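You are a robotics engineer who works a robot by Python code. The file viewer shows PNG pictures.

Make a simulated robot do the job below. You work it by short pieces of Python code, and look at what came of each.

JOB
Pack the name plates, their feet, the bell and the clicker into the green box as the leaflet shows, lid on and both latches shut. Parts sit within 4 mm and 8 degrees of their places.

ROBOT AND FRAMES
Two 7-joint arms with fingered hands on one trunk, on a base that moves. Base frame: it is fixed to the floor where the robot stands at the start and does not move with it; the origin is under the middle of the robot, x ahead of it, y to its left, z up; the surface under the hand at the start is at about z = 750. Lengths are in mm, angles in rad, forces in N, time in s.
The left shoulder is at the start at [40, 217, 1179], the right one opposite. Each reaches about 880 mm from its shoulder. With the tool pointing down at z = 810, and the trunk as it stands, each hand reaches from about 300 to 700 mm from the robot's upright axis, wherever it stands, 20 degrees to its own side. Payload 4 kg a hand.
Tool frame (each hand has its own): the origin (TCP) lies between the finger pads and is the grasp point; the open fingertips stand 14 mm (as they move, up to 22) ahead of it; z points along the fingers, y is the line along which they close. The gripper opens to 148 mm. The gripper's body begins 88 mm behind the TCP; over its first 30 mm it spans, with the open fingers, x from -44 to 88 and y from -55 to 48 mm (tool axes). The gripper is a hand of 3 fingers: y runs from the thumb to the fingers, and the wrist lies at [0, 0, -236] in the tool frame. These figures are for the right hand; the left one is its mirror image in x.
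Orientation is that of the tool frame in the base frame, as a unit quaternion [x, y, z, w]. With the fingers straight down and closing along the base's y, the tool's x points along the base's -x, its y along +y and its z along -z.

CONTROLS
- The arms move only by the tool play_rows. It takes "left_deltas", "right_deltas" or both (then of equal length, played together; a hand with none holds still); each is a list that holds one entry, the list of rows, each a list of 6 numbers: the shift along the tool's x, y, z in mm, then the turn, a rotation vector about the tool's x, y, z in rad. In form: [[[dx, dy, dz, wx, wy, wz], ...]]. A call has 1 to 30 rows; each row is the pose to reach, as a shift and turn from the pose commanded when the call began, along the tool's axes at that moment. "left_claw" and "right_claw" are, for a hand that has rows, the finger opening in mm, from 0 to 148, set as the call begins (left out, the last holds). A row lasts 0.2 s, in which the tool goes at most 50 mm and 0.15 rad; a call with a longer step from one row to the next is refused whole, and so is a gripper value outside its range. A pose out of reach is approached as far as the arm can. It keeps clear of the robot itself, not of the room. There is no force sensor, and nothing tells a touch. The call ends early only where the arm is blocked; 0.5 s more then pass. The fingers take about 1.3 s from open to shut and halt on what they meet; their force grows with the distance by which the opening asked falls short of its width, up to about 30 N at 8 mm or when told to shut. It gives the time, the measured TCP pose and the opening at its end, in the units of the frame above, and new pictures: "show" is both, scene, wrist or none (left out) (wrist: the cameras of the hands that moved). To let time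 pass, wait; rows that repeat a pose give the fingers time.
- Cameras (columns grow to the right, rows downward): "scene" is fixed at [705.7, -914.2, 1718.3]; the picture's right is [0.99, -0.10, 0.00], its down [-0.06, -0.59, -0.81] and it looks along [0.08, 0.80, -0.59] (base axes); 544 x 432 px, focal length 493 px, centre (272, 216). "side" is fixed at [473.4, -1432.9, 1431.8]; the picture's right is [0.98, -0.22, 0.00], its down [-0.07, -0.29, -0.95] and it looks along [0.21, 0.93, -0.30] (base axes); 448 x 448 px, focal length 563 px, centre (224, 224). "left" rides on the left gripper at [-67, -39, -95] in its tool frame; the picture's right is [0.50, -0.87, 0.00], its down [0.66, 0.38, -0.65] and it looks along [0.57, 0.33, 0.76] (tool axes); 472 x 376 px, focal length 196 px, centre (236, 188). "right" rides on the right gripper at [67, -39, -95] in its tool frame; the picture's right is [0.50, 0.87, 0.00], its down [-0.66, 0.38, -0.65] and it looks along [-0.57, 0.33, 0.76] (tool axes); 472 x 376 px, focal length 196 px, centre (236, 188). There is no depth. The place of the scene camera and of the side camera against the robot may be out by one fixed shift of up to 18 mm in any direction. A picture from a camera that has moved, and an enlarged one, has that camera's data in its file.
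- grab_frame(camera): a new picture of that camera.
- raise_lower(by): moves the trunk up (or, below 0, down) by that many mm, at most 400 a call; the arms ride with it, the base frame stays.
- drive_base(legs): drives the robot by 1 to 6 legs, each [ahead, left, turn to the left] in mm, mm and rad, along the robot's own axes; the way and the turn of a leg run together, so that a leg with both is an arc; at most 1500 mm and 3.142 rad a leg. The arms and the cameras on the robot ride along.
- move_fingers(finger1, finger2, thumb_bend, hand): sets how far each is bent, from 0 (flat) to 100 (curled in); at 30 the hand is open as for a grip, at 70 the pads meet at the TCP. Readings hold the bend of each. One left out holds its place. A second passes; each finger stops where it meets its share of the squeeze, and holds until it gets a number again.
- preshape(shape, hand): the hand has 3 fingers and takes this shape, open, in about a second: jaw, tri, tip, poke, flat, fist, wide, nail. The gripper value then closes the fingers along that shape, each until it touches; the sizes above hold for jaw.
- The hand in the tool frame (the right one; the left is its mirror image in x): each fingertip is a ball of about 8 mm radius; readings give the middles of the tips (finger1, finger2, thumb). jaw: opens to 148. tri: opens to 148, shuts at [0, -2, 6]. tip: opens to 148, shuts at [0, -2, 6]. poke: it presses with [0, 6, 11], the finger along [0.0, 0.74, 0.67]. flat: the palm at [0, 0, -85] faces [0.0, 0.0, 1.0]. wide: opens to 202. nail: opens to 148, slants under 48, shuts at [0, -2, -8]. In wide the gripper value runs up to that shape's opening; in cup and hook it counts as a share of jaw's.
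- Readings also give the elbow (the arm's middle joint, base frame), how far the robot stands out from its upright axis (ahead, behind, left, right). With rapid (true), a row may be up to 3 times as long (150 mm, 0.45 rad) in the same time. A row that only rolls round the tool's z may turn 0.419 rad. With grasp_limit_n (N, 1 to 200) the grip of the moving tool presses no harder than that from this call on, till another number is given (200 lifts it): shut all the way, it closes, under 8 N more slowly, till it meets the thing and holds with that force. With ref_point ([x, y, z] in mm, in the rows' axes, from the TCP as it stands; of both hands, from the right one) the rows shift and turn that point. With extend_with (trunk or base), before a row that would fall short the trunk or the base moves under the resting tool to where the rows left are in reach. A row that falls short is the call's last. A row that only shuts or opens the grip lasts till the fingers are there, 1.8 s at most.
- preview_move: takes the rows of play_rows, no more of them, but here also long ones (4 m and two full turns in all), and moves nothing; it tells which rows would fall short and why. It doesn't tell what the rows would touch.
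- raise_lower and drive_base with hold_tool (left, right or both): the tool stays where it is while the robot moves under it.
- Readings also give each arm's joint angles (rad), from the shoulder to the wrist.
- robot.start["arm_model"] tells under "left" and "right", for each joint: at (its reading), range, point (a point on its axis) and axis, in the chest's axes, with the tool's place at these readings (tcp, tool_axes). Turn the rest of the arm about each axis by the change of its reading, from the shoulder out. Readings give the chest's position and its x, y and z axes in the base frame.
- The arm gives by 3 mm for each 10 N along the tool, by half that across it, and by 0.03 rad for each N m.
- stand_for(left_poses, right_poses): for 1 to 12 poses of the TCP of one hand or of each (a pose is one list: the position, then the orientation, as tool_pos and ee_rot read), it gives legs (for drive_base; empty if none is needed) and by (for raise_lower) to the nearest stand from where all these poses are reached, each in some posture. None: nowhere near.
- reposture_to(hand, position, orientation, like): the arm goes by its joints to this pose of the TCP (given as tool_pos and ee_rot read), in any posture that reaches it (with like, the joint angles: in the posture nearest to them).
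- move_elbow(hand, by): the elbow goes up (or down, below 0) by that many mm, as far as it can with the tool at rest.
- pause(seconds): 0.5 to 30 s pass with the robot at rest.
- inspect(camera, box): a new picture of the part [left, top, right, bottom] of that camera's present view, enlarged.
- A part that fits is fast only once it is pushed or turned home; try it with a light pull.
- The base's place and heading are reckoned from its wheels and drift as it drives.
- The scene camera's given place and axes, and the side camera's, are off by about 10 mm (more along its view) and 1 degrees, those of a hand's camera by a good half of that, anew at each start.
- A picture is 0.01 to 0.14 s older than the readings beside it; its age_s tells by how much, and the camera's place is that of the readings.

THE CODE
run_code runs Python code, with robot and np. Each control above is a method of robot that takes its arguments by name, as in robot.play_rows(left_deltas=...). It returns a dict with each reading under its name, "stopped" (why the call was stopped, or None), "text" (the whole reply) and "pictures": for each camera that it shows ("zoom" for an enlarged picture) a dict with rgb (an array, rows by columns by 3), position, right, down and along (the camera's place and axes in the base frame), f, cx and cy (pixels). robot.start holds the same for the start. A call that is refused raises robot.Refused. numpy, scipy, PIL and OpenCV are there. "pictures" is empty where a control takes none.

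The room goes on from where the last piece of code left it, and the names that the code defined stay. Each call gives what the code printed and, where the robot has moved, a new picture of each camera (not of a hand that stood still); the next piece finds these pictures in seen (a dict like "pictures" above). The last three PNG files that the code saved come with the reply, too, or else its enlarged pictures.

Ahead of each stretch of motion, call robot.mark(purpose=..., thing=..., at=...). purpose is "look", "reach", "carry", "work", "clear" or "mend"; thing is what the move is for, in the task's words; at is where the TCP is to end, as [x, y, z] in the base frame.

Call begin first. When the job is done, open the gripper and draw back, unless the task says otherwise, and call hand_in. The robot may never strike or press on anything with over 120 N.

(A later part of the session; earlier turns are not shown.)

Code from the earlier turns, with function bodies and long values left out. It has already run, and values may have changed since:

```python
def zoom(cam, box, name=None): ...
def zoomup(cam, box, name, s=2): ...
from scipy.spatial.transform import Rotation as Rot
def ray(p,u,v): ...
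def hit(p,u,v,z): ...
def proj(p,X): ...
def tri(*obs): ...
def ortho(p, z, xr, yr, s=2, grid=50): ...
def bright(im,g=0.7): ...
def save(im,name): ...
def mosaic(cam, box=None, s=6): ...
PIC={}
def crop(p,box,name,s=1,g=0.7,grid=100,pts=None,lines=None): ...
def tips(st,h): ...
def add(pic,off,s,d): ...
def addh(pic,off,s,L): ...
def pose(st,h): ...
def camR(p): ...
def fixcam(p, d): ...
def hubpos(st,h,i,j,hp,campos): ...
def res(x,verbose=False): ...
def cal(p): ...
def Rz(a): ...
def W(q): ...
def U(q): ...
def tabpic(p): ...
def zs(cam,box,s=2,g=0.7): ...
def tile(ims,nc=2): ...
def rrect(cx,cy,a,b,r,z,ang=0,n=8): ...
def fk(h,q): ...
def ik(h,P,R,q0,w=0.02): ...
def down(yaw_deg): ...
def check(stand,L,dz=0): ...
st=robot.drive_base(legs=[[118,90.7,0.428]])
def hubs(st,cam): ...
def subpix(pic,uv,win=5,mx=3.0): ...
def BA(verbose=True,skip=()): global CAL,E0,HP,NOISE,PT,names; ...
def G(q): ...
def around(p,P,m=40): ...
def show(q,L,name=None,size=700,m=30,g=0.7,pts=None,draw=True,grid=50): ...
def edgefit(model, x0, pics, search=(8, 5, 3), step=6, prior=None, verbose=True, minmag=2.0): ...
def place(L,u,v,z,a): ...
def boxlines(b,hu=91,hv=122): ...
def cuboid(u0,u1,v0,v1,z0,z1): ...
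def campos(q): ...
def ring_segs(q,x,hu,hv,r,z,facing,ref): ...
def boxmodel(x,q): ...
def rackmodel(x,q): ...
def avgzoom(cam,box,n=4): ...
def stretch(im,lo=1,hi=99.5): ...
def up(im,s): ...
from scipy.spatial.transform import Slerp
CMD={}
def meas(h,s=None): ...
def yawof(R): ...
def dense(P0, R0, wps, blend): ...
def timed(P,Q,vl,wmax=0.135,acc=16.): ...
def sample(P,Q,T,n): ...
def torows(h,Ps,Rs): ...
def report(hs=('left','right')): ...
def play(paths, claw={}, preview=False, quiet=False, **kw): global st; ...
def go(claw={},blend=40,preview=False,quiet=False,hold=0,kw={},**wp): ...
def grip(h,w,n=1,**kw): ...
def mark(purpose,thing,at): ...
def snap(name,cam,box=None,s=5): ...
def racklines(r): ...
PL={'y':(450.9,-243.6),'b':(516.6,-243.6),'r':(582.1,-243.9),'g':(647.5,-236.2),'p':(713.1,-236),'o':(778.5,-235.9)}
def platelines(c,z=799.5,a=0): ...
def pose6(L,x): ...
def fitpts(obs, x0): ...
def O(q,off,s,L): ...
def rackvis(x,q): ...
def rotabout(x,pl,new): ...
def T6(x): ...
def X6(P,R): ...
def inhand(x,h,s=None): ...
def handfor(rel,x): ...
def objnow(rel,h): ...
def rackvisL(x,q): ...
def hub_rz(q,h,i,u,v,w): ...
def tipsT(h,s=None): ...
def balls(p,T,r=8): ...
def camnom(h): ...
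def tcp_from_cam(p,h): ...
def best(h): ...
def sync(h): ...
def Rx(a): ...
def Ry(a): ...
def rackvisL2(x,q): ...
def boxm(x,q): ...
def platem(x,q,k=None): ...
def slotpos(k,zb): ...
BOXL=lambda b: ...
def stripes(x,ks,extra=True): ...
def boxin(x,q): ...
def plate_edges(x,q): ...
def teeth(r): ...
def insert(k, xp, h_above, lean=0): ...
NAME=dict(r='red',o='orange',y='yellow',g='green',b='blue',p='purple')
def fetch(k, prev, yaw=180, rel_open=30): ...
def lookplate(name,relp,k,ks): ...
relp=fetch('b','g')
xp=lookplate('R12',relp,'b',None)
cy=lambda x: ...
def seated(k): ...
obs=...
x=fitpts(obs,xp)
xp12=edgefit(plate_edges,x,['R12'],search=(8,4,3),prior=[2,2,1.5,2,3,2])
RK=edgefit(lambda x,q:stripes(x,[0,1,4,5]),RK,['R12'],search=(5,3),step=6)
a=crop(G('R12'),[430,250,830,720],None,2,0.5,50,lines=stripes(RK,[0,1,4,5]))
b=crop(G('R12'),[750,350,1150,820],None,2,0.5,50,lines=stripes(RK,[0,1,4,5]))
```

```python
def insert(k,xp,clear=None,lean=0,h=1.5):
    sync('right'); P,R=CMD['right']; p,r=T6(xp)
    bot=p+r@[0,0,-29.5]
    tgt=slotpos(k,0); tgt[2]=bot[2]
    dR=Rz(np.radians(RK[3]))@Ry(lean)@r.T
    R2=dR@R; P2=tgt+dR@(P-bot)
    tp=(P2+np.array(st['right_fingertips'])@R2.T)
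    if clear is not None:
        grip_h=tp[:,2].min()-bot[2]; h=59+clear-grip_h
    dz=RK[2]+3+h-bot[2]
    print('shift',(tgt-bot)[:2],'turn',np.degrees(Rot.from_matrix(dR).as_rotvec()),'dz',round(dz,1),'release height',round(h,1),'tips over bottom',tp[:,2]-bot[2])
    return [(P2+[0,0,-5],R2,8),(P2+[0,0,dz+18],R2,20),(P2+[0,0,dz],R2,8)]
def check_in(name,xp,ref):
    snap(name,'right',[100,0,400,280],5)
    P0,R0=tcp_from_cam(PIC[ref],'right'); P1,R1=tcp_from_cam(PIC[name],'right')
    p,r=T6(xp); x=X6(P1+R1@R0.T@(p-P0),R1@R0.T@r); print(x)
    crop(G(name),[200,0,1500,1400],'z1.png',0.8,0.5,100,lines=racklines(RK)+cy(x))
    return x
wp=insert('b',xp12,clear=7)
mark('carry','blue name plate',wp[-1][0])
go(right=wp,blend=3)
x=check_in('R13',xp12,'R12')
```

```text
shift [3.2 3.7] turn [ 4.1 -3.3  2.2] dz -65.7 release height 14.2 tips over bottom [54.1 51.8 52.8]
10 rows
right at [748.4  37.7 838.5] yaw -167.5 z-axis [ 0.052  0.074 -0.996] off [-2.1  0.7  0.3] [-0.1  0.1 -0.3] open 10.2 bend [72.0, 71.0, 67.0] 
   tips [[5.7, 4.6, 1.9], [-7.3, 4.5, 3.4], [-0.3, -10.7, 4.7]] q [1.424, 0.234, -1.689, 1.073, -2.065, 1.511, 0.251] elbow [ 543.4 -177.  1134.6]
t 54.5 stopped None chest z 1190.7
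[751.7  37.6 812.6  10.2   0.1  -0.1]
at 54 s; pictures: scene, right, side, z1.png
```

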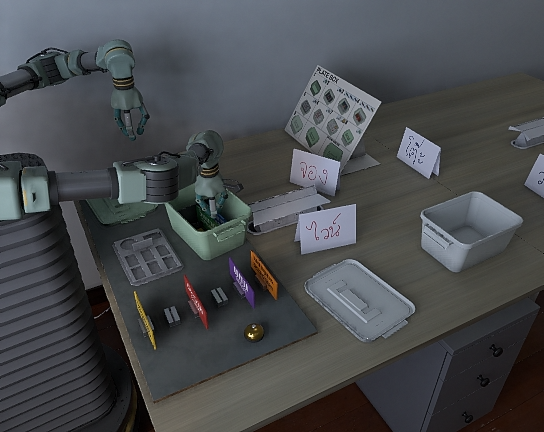

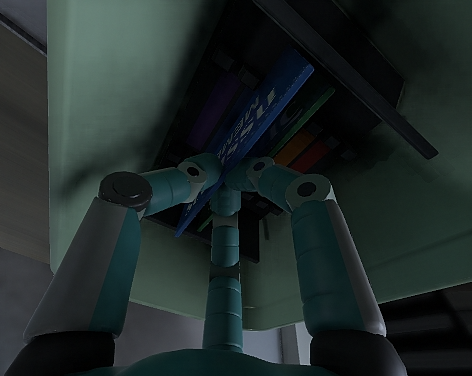

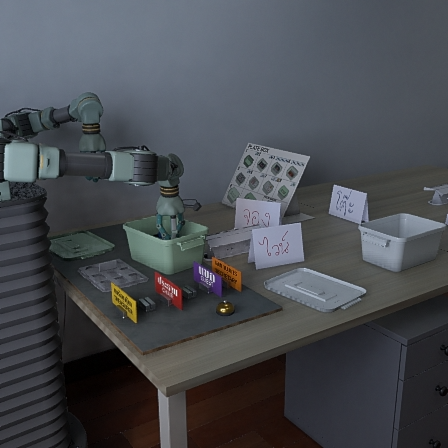

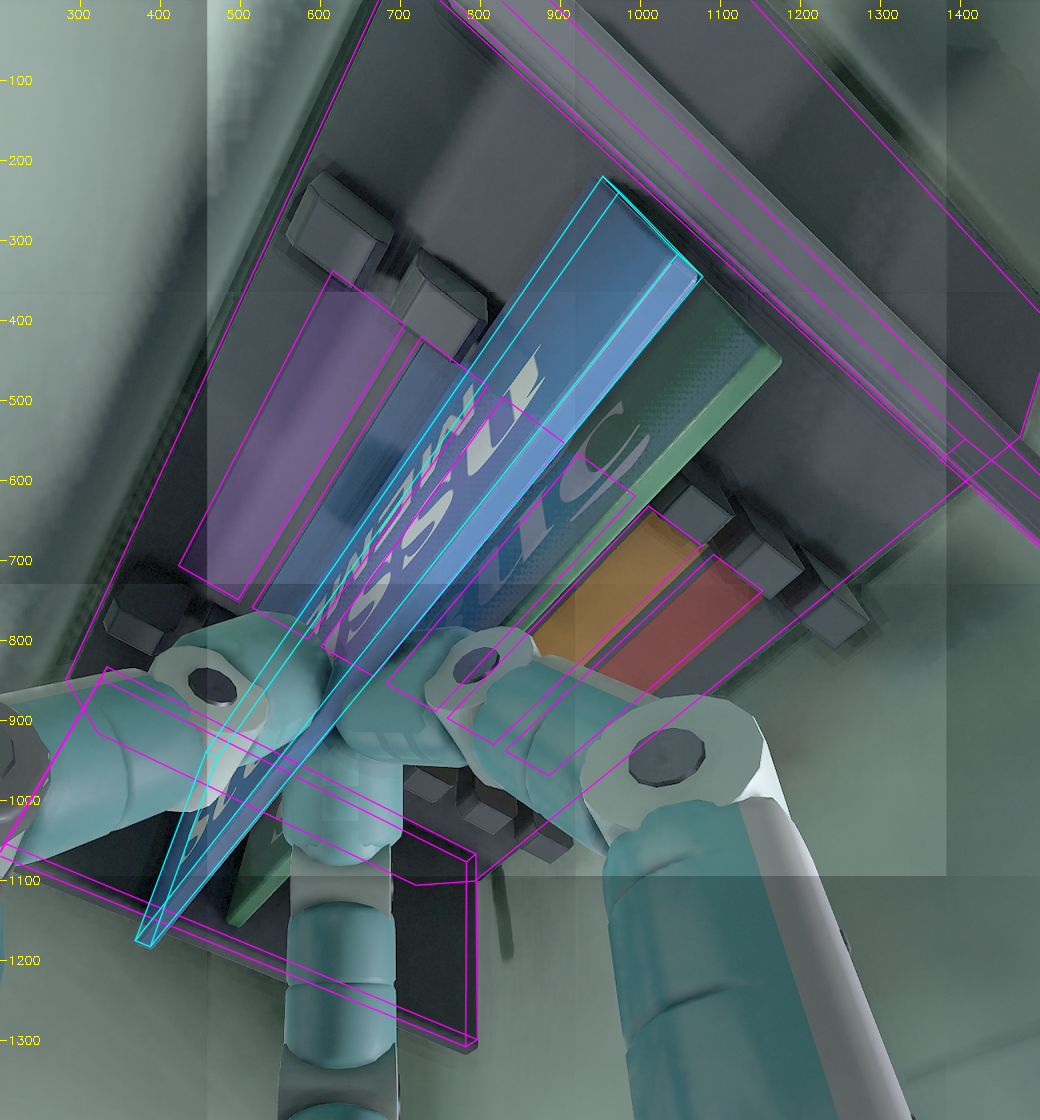

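```python
relp=fetch('p','b',yaw=120,rel_open=21)
xp=lookplate('R14',relp,'p',None)
sy=lambda ks:[(l,(255,255,0)) for k in ks for l,c in cy(seated(k))]
crop(G('R14'),[0,0,1500,1400],'z1.png',0.8,0.5,100,lines=racklines(RK)+cy(xp)+sy('gb'))
```

```text
1 rows
right at [ 717.8 -236.6  825.9] yaw 120.2 z-axis [-0.     0.002 -1.   ] off [ 1.7  0.2 -3.1] [0.1 0.  0.2] open 9.0 bend [69.0, 71.0, 68.0] 
   tips [[10.5, 6.2, 5.3], [-7.4, 3.2, 4.1], [-0.4, -9.7, 4.0]] q [1.367, 0.773, -1.627, 1.281, -2.129, 1.592, 1.152] elbow [ 470.7 -360.9 1137.5]
t 62.2 stopped None chest z 1191.4
14 rows
right at [780.1  41.8 905.4] yaw 130.3 z-axis [ 0.005 -0.003 -1.   ] off [ 3.7 -0.6 -0.6] [-0.2 -0.3 -0.1] open 8.3 bend [68.0, 70.0, 68.0] 
   tips [[9.4, 4.9, 6.4], [-7.6, 3.9, 3.9], [-0.9, -9.8, 4.9]] q [1.522, 0.075, -1.656, 0.74, -2.091, 1.77, 1.044] elbow [ 546.2 -117.8 1170.4]
t 65.8 stopped None chest z 1191.1
at 66 s; pictures: scene, right, side, z1.png
```

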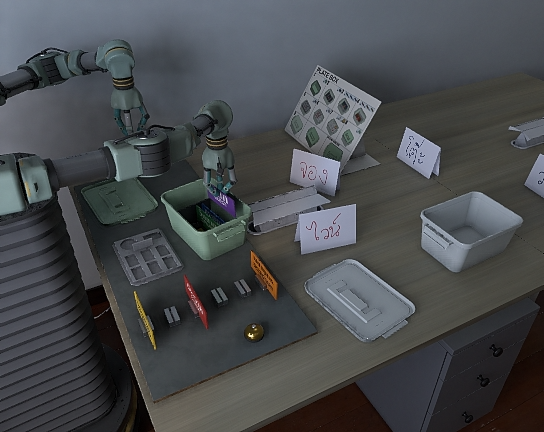

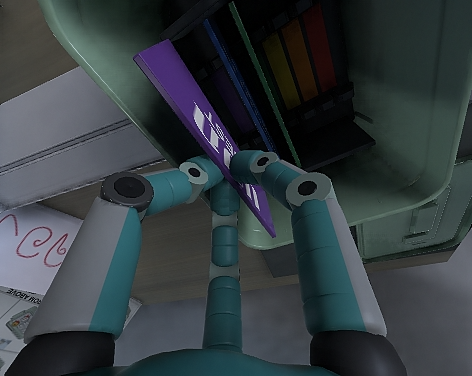

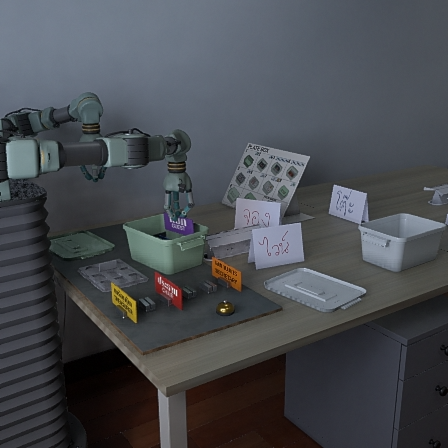

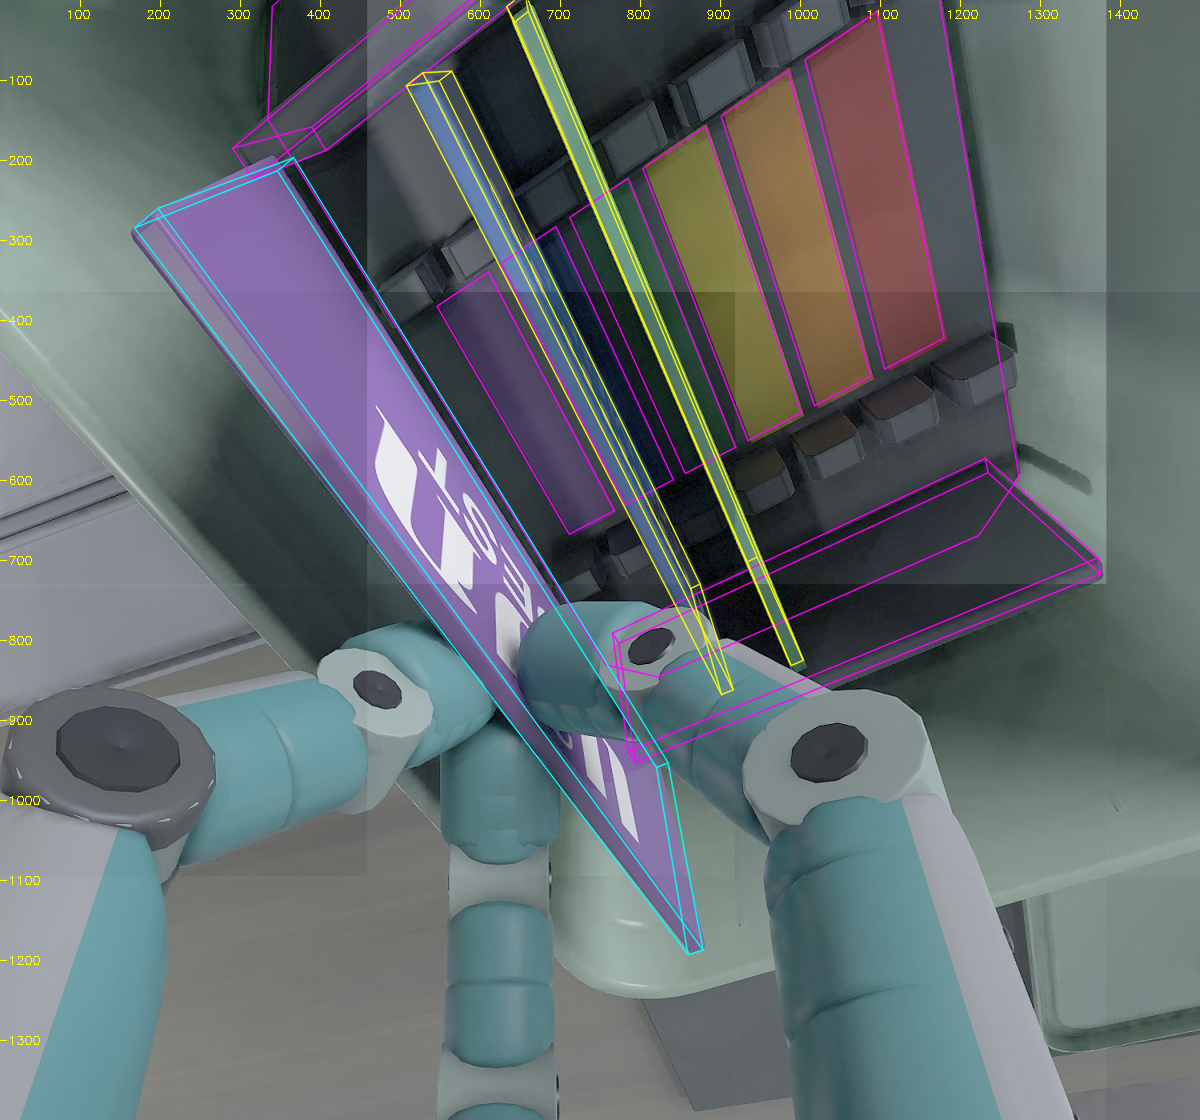

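```python
CS=-1
xp14=edgefit(plate_edges,xp+[0,0,0,0,-1.5,0],['R14'],search=(16,8,4,3),prior=[2,2,1.5,2,3,2])
RK=edgefit(lambda x,q:stripes(x,[0,1,2,5],False),RK,['R14'],search=(5,3),step=6)
print('cam tcp',tcp_from_cam(PIC['R14'],'right')[0],'cmd',CMD['right'][0])
def insert(k,xp,ref,clear=None,lean=0,h=1.5):
    P,R=tcp_from_cam(PIC[ref],'right'); p,r=T6(xp)
    CMD['right']=(0.6*CMD['right'][0]+0.4*P,best('right')[1])
    bot=p+r@[0,0,-29.5]
    tgt=slotpos(k,0); tgt[2]=bot[2]
    dR=Rz(np.radians(RK[3]))@Ry(lean)@r.T
    R2=dR@R; P2=tgt+dR@(P-bot)
    tp=(P2+np.array(st['right_fingertips'])@R2.T)
    if clear is not None:
        grip_h=tp[:,2].min()-bot[2]; h=59+clear-grip_h
    dz=RK[2]+3+h-bot[2]-0.7
    print('shift',(tgt-bot)[:2],'turn',np.degrees(Rot.from_matrix(dR).as_rotvec()),'dz',round(dz,1),'release height',round(h,1),'tips over bottom',tp[:,2]-bot[2])
    return [(P2+[0,0,-5],R2,8),(P2+[0,0,dz+18],R2,20),(P2+[0,0,dz],R2,8)]
crop(G('R14'),[0,0,1500,1400],'z2.png',0.8,0.5,100,lines=racklines(RK)+cy(xp14))
cmd_keep=CMD['right']
wp=insert('p',xp14,'R14',clear=7,lean=-3.5)
```

```text
fit [775.66  40.85 876.83  10.36  -2.07  -1.85] [('R14', 257, 257, 0.3)]
fit [723.5   33.77 764.73  10.48] [('R14', 469, 469, 0.19)]
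cam tcp [778.3  42.  905.3] cmd [776.4  42.4 906. ]
shift [-4.5  2.7] turn [ 2.1 -1.1  0.2] dz -65.6 release height 14.8 tips over bottom [51.2 54.4 53. ]
at 66 s; pictures: z2.png
```

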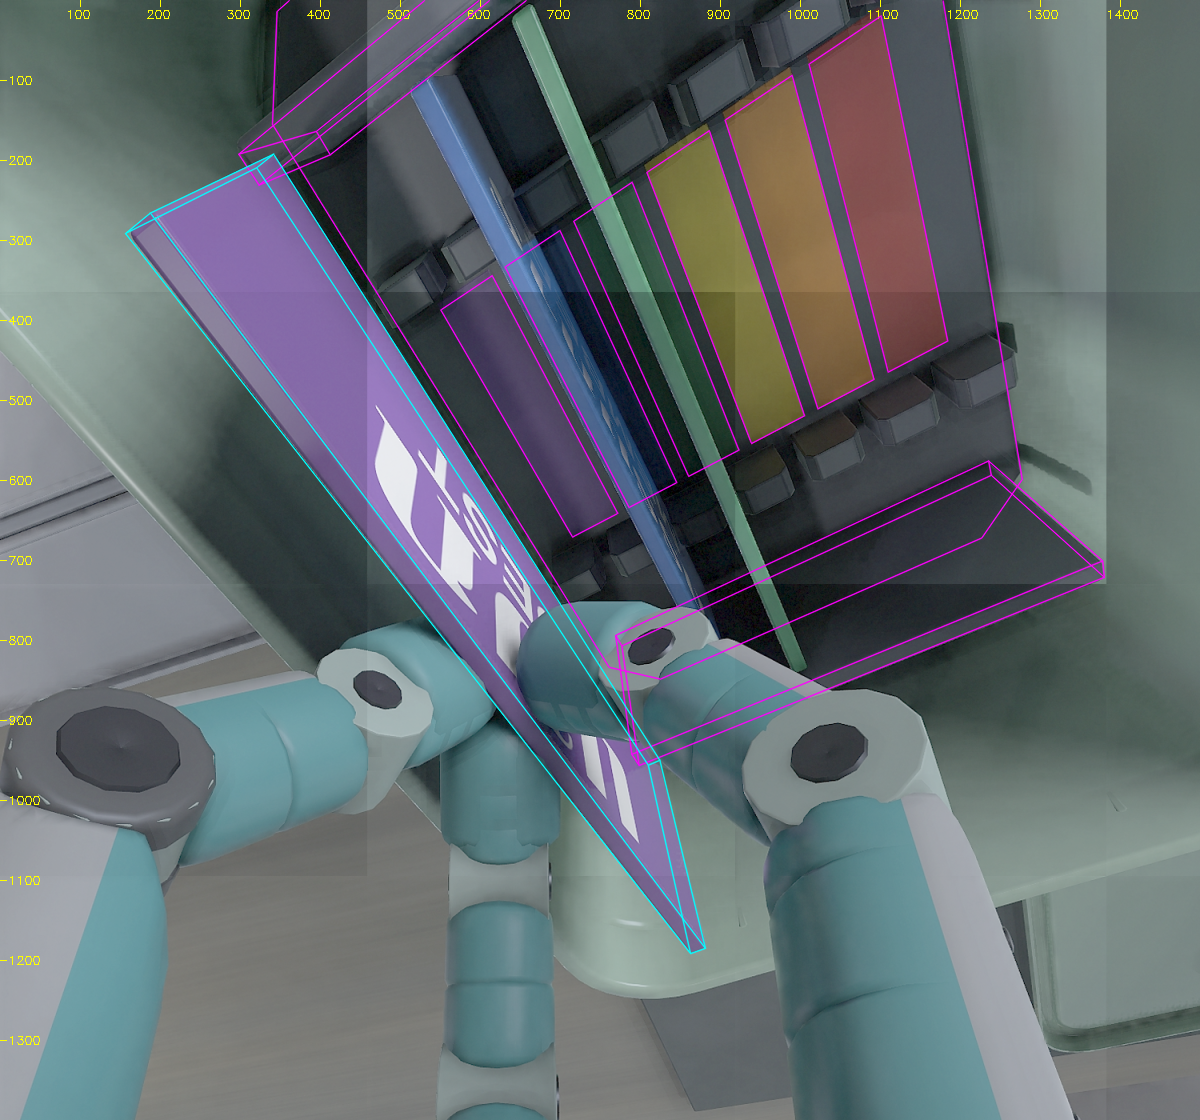

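```python
mark('carry','purple name plate',wp[-1][0])
go(right=wp,blend=3)
x=check_in('R15',xp14,'R14'); print('bottom',x[:3]+T6(x)[1]@[0,0,-29.5],'slot',slotpos('p',RK[2]+3-29.5))
crop(G('R15'),[0,0,1500,1400],'z1.png',0.8,0.5,100,lines=racklines(RK)+cy(x))
```

```text
7 rows
right at [774.6  42.8 840.4] yaw 130.9 z-axis [ 0.019  0.034 -0.999] off [1.8 0.1 0.7] [-0.1  0.2  0.3] open 6.7 bend [68.0, 70.0, 68.0] 
   tips [[10.0, 6.1, 5.2], [-6.6, 2.7, 4.8], [-0.9, -9.8, 4.9]] q [1.403, 0.099, -1.628, 0.775, -2.11, 1.62, 1.117] elbow [ 539.3 -128.7 1130.3]
t 67.9 stopped None chest z 1191.1
[771.1  42.  810.5  10.8  -3.4  -0.1]
bottom [772.8  42.3 781.1] slot [772.4  42.8 767.7]
at 68 s; pictures: scene, right, side, z1.png
```

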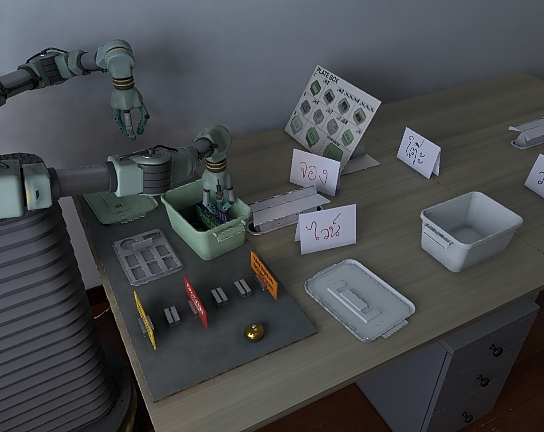

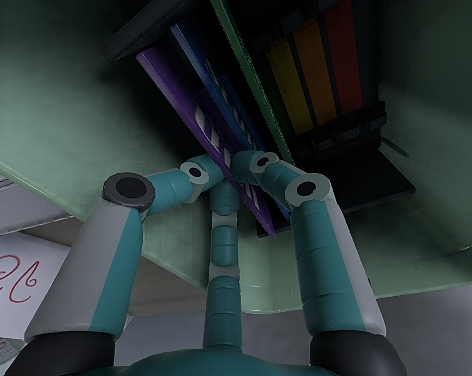

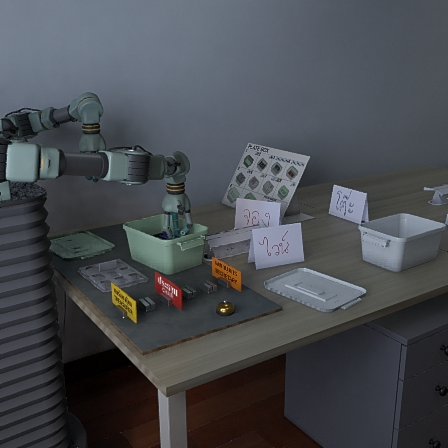

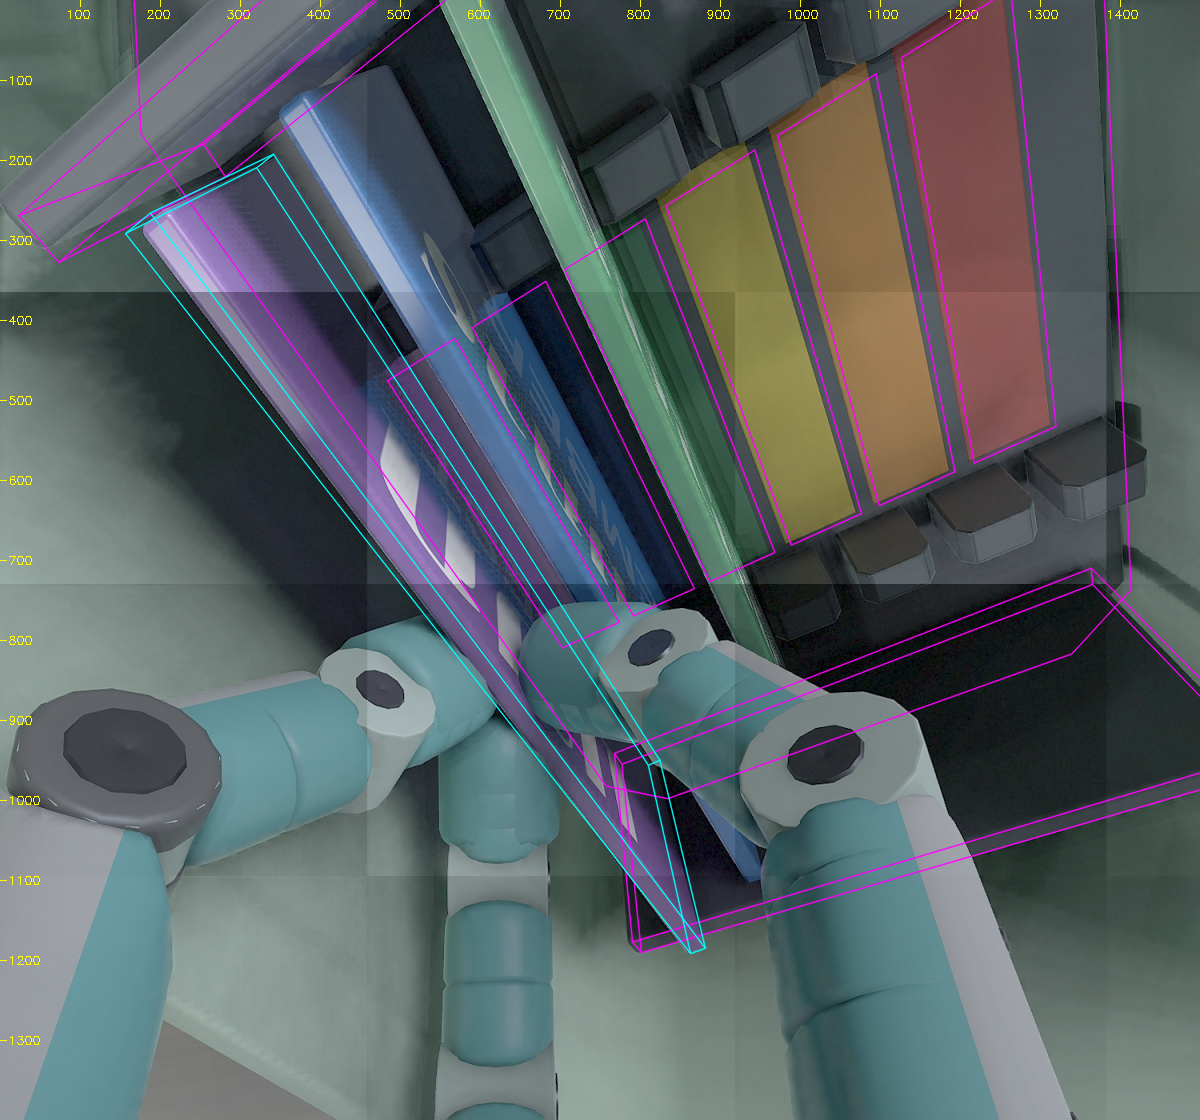

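```python
relp=fetch('r','p',yaw=180,rel_open=18)
xp=lookplate('R16',relp,'r',None)
crop(G('R16'),[0,0,1500,1400],'z1.png',0.8,0.5,100,lines=racklines(RK)+cy(xp)+sy('gbp'))
```

```text
1 rows
right at [ 577.3 -240.5  825.9] yaw 179.6 z-axis [-0.001  0.004 -1.   ] off [-1.2  4.2 -3.1] [ 0.3  0.  -0.4] open 11.4 bend [71.0, 71.0, 67.0] 
   tips [[6.1, 4.8, 1.1], [-5.1, 5.3, 3.0], [-0.3, -10.7, 3.2]] q [1.41, 1.073, -1.778, 1.923, -2.208, 1.506, 0.515] elbow [ 396.9 -438.5 1152.3]
t 75.6 stopped None chest z 1189.9
13 rows
right at [672.2  26.  905.3] yaw -169.7 z-axis [ 0.001 -0.002 -1.   ] off [ 0.9  1.9 -0.7] [-0.1 -0.1 -0.1] open 10.4 bend [71.0, 71.0, 67.0] 
   tips [[5.6, 5.6, 2.8], [-5.9, 5.2, 2.2], [-0.1, -11.0, 4.6]] q [1.548, 0.349, -1.702, 1.489, -2.108, 1.716, 0.496] elbow [ 537.1 -220.1 1182. ]
t 78.8 stopped None chest z 1194.5
at 79 s; pictures: scene, right, side, z1.png
```

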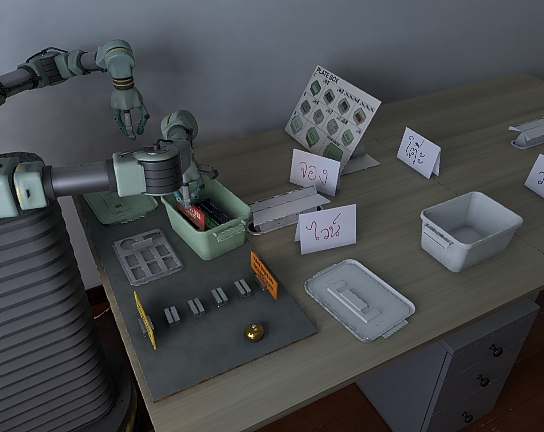

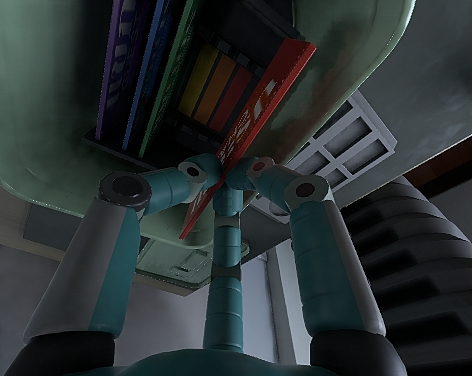

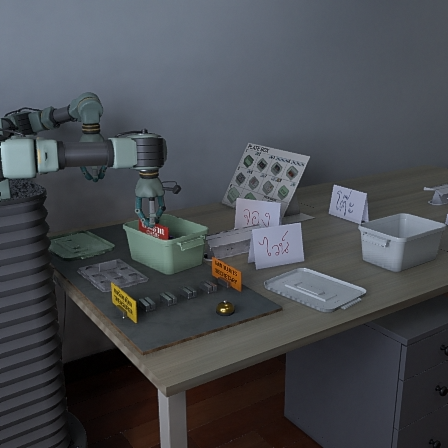

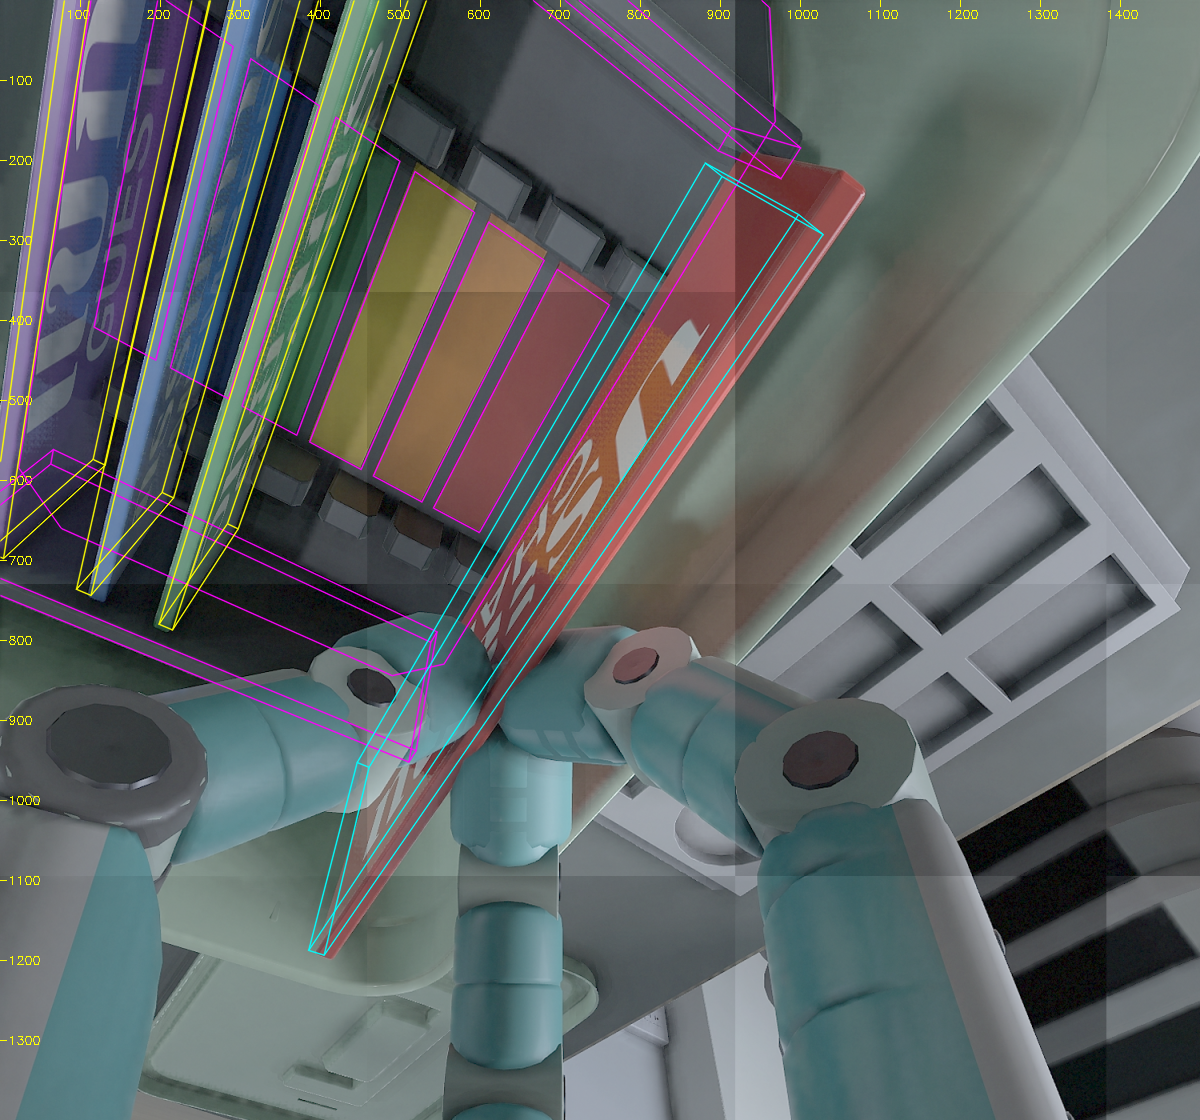

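```python
CS=1
def fitplate(q,xp,c5,ks,extra=False):
    global RK
    s=CS
    obs=O(q,(0,0),0.8,[(p,*c) for p,c in zip([(-s*1.66,-74.2,29.5),(s*1.66,-74.2,29.5),(s*1.66,-74.2,-29.5),(s*1.66,74.2,29.5),(-s*1.66,74.2,29.5)],c5)])
    x=fitpts(obs,xp); x=edgefit(plate_edges,x,[q],search=(8,4,3),prior=[2,2,1.5,2,3,2])
    RK=edgefit(lambda x,q:stripes(x,ks,extra),RK,[q],search=(7,4,3),step=6,prior=[2,2,1,1])
    print('cam tcp',tcp_from_cam(PIC[q],'right')[0],'cmd',CMD['right'][0])
    crop(G(q),[0,0,1500,1400],'z2.png',0.8,0.5,100,lines=racklines(RK)+cy(x))
    return x
xp16=fitplate('R16',xp,[(865,193),(841,170),(733,151),(311,953),(331,958)],[0,1,2])
wp=insert('r',xp16,'R16',lean=3,h=4)
```

```text
pose [674.9  23.2 876.1  10.1   1.7   1.4] res [ 0. -1. -0.  1.  0. -0.  2. -0. -3.  0.]
fit [674.38  22.75 877.87  10.56   2.94   0.65] [('R16', 251, 251, 0.16)]
fit [723.95  33.26 765.4   10.46] [('R16', 325, 325, 0.34)]
cam tcp [672.2  27.  904.7] cmd [671.3  24.1 906. ]
shift [2.2 1.4] turn [-0.6 -0.1 -0.1] dz -76.7 release height 4 tips over bottom [53.5 53.9 51.6]
at 79 s; pictures: z2.png
```

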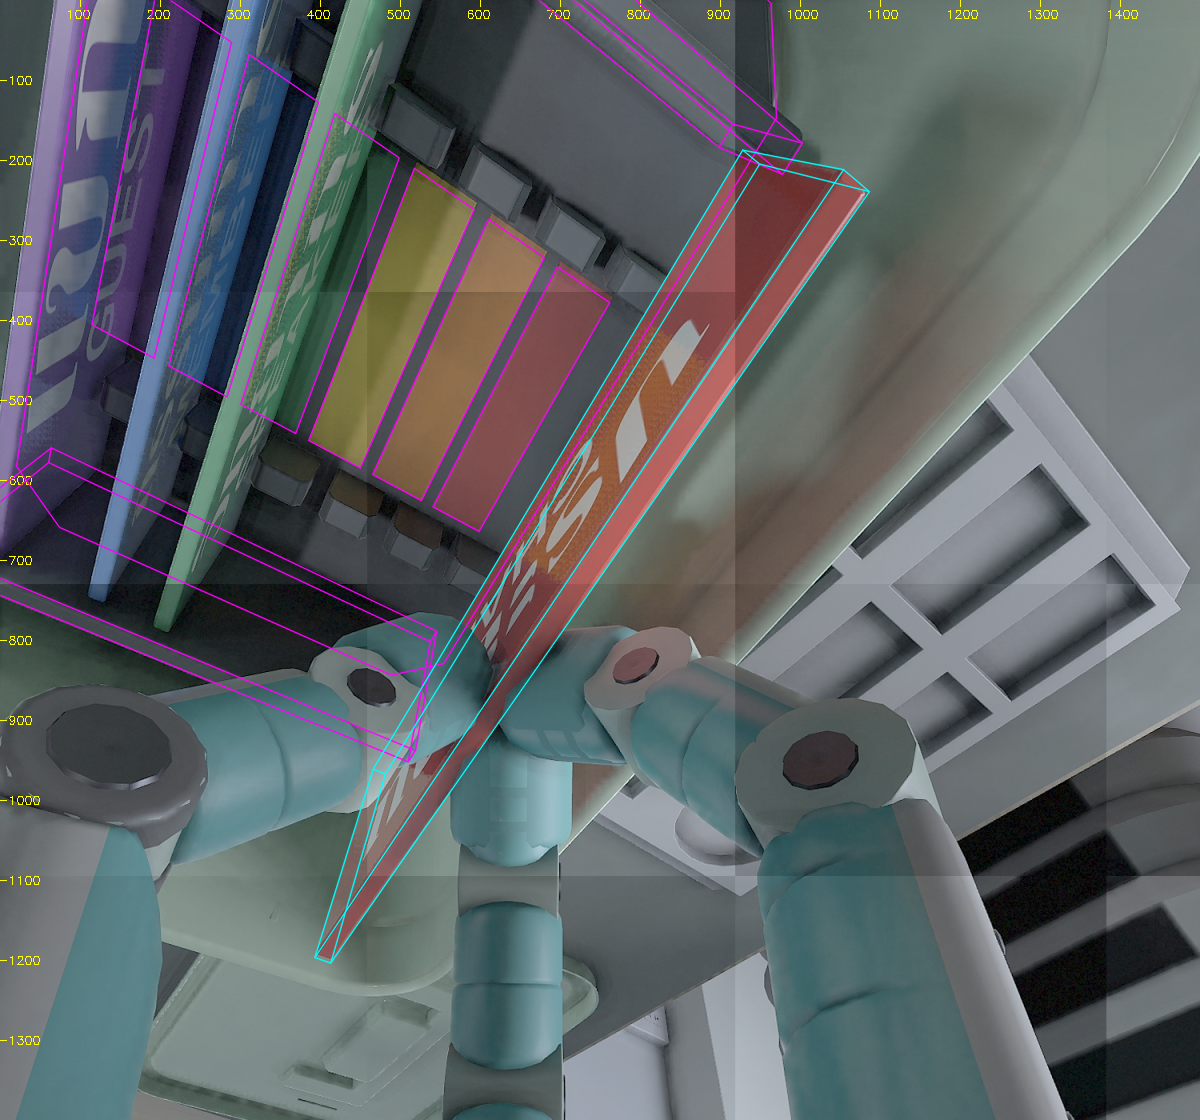

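```python
CMD['right']=(tcp_from_cam(PIC['R16'],'right')[0]-[0.6,0.5,-0.5],CMD['right'][1])
mark('carry','red name plate',wp[-1][0])
go(right=wp,blend=3)
x=check_in('R17',xp16,'R16'); print('bottom',x[:3]+T6(x)[1]@[0,0,-29.5],'slot',slotpos('r',RK[2]+3-29.5))
```

```text
7 rows
right at [674.1  30.1 828.4] yaw -169.7 z-axis [ 0.002 -0.009 -1.   ] off [-0.2  1.1  0.5] [ 0.2  0.1 -0. ] open 10.4 bend [71.0, 71.0, 67.0] 
   tips [[5.6, 5.6, 2.8], [-6.6, 4.5, 2.9], [-0.1, -11.0, 4.6]] q [1.417, 0.312, -1.737, 1.41, -2.173, 1.606, 0.527] elbow [ 537.  -207.8 1132.3]
t 81.5 stopped None chest z 1194.5
[675.7  25.2 799.8  10.4   3.1  -0.1]
bottom [674.1  24.8 770.4] slot [675.   24.2 768.4]
at 82 s; pictures: scene, right, side, z1.png
```

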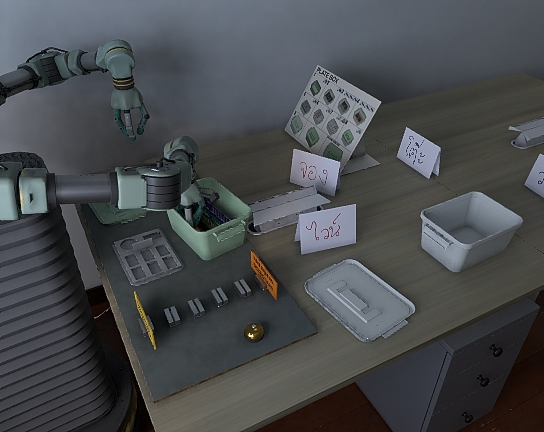

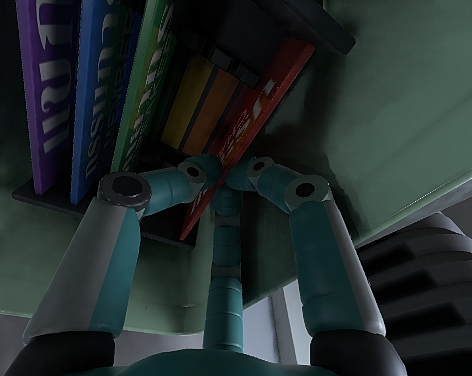

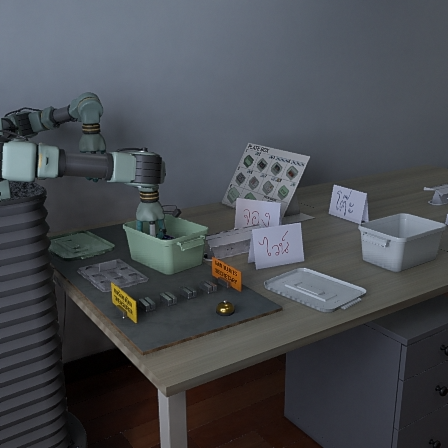

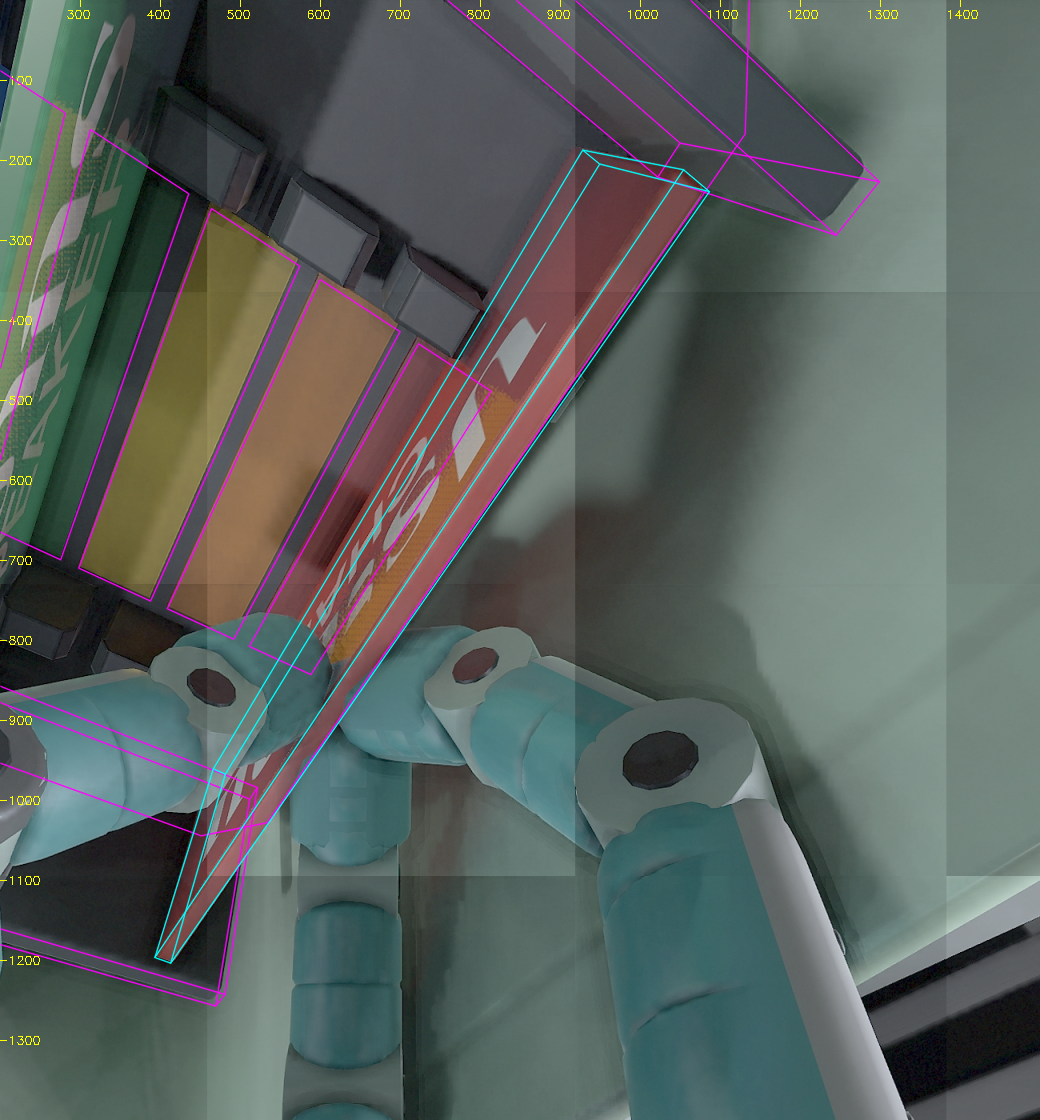

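```python
def fetch(k,prev,yaw=180,rel_open=30,away=0):
    P,R=CMD['right']
    mark('clear',NAME[prev]+' name plate',P+[0,0,85])
    grip('right',rel_open,quiet=True)
    b=best('right'); CMD['right']=(0.5*(P+b[0]),Slerp([0,1],Rot.from_matrix([R,b[1]]))(0.5).as_matrix()); P,R=CMD['right']
    Rg=down(yaw); off=3.3 if yaw==180 else -3.3
    Pg=np.array([PL[k][0]-0.8-off,PL[k][1]-1.5,830.5])
    mark('reach',NAME[k]+' name plate',Pg)
    go(right=[([P[0]+away,P[1],935],R,45),([Pg[0],Pg[1],915],Rg,45),(Pg+[0,0,22],Rg,40),(Pg,Rg,18)],blend=[35,50,0],claw={'right':28},quiet=True)
    grip('right',7.5)
    Rt=Rz(np.radians(RK[3]))@Rg
    relp=Rg.T@np.array([off,0,-29.5]); Pt=slotpos(k,846)-Rt@relp
    mark('carry',NAME[k]+' name plate',Pt)
    go(right=[([Pg[0],Pg[1],975],Rg,45),([Pt[0],Pt[1],975],Rt,45),(Pt,Rt,35)],blend=60)
    return relp
relp=fetch('o','r',rel_open=17,away=12)
xp=lookplate('R18',relp,'o',None)
crop(G('R18'),[0,0,1500,1400],'z1.png',0.8,0.5,100,lines=racklines(RK)+cy(xp)+sy('gbpr'))
```

```text
1 rows
right at [ 775.6 -237.3  830.2] yaw 179.9 z-axis [ 0.001  0.003 -1.   ] off [ 1.2  0.1 -0.3] [ 0.2 -0.  -0.1] open 11.0 bend [70.0, 70.0, 67.0] 
   tips [[7.6, 4.5, 4.0], [-6.1, 5.2, 4.3], [-0.4, -12.9, 5.0]] q [1.422, 0.586, -1.742, 0.878, -1.953, 1.536, -0.096] elbow [ 506.1 -303.2 1143.1]
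t 87.7 stopped None chest z 1193.2
13 rows
right at [691.2  27.6 905.7] yaw -169.8 z-axis [-0.001  0.007 -1.   ] off [-0.1  0.4  0.7] [ 0.4  0.  -0.3] open 11.8 bend [71.0, 72.0, 67.0] 
   tips [[5.8, 3.7, 3.1], [-5.2, 3.6, 3.2], [0.2, -11.3, 4.3]] q [1.578, 0.323, -1.721, 1.396, -2.056, 1.7, 0.431] elbow [ 541.6 -209.  1183.4]
t 91.4 stopped None chest z 1185.4
at 91 s; pictures: scene, right, side, z1.png
```

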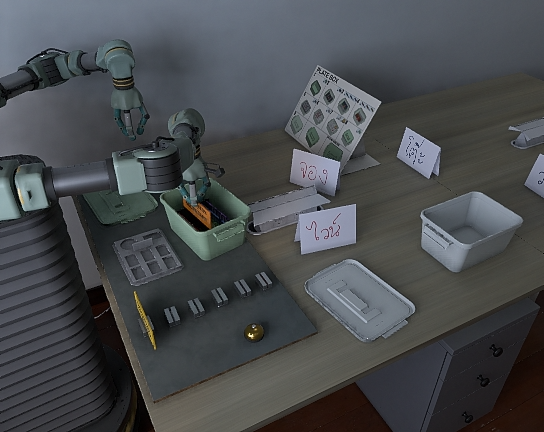

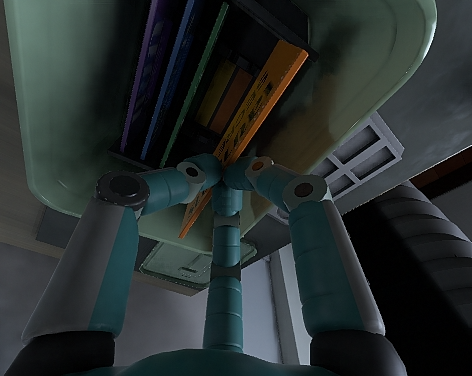

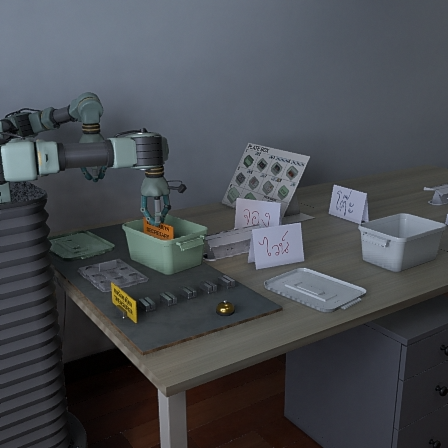

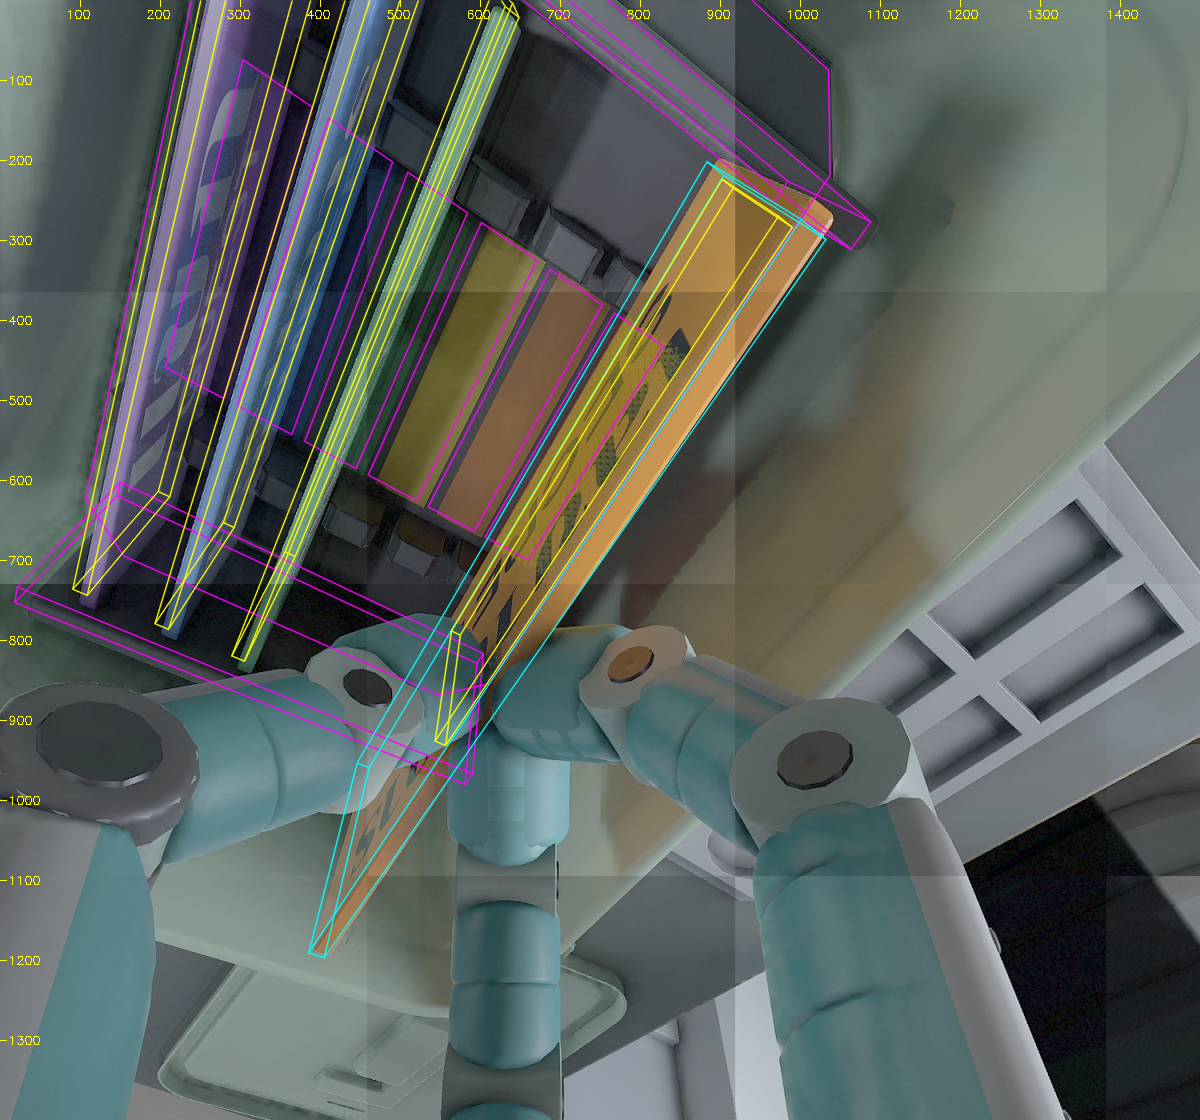

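```python
RK=RK+[-3,0.5,0,0]
xp18=fitplate('R18',xp,[(834,218),(810,195),(719,157),(311,947),(330,953)],[1,2],True)
snap('S18','scene',[155,170,260,265],6)
show('S18',cy(xp18)+sy('r')+BOXL([721.5,35,9.5]),'z1.png',size=900,g=0.5)
wp=insert('o',xp18,'R18',clear=7)
```

```text
pose [694.3  26.8 876.3  10.6   1.7   0.5] res [ 0. -2. -0.  2.  0. -0.  2.  1. -3. -1.]
fit [694.34  26.79 877.3   10.72   1.44   0.57] [('R18', 249, 250, 0.17)]
fit [721.5   33.24 767.13  11.05] [('R18', 255, 273, 0.35)]
cam tcp [691.7  27.8 906.4] cmd [691.3  27.2 905. ]
shift [-1.4  0.6] turn [-0.3 -1.5  0.3] dz -66.9 release height 11.5 tips over bottom [55.4 55.2 54.5]
at 91 s; pictures: z2.png, z1.png
```

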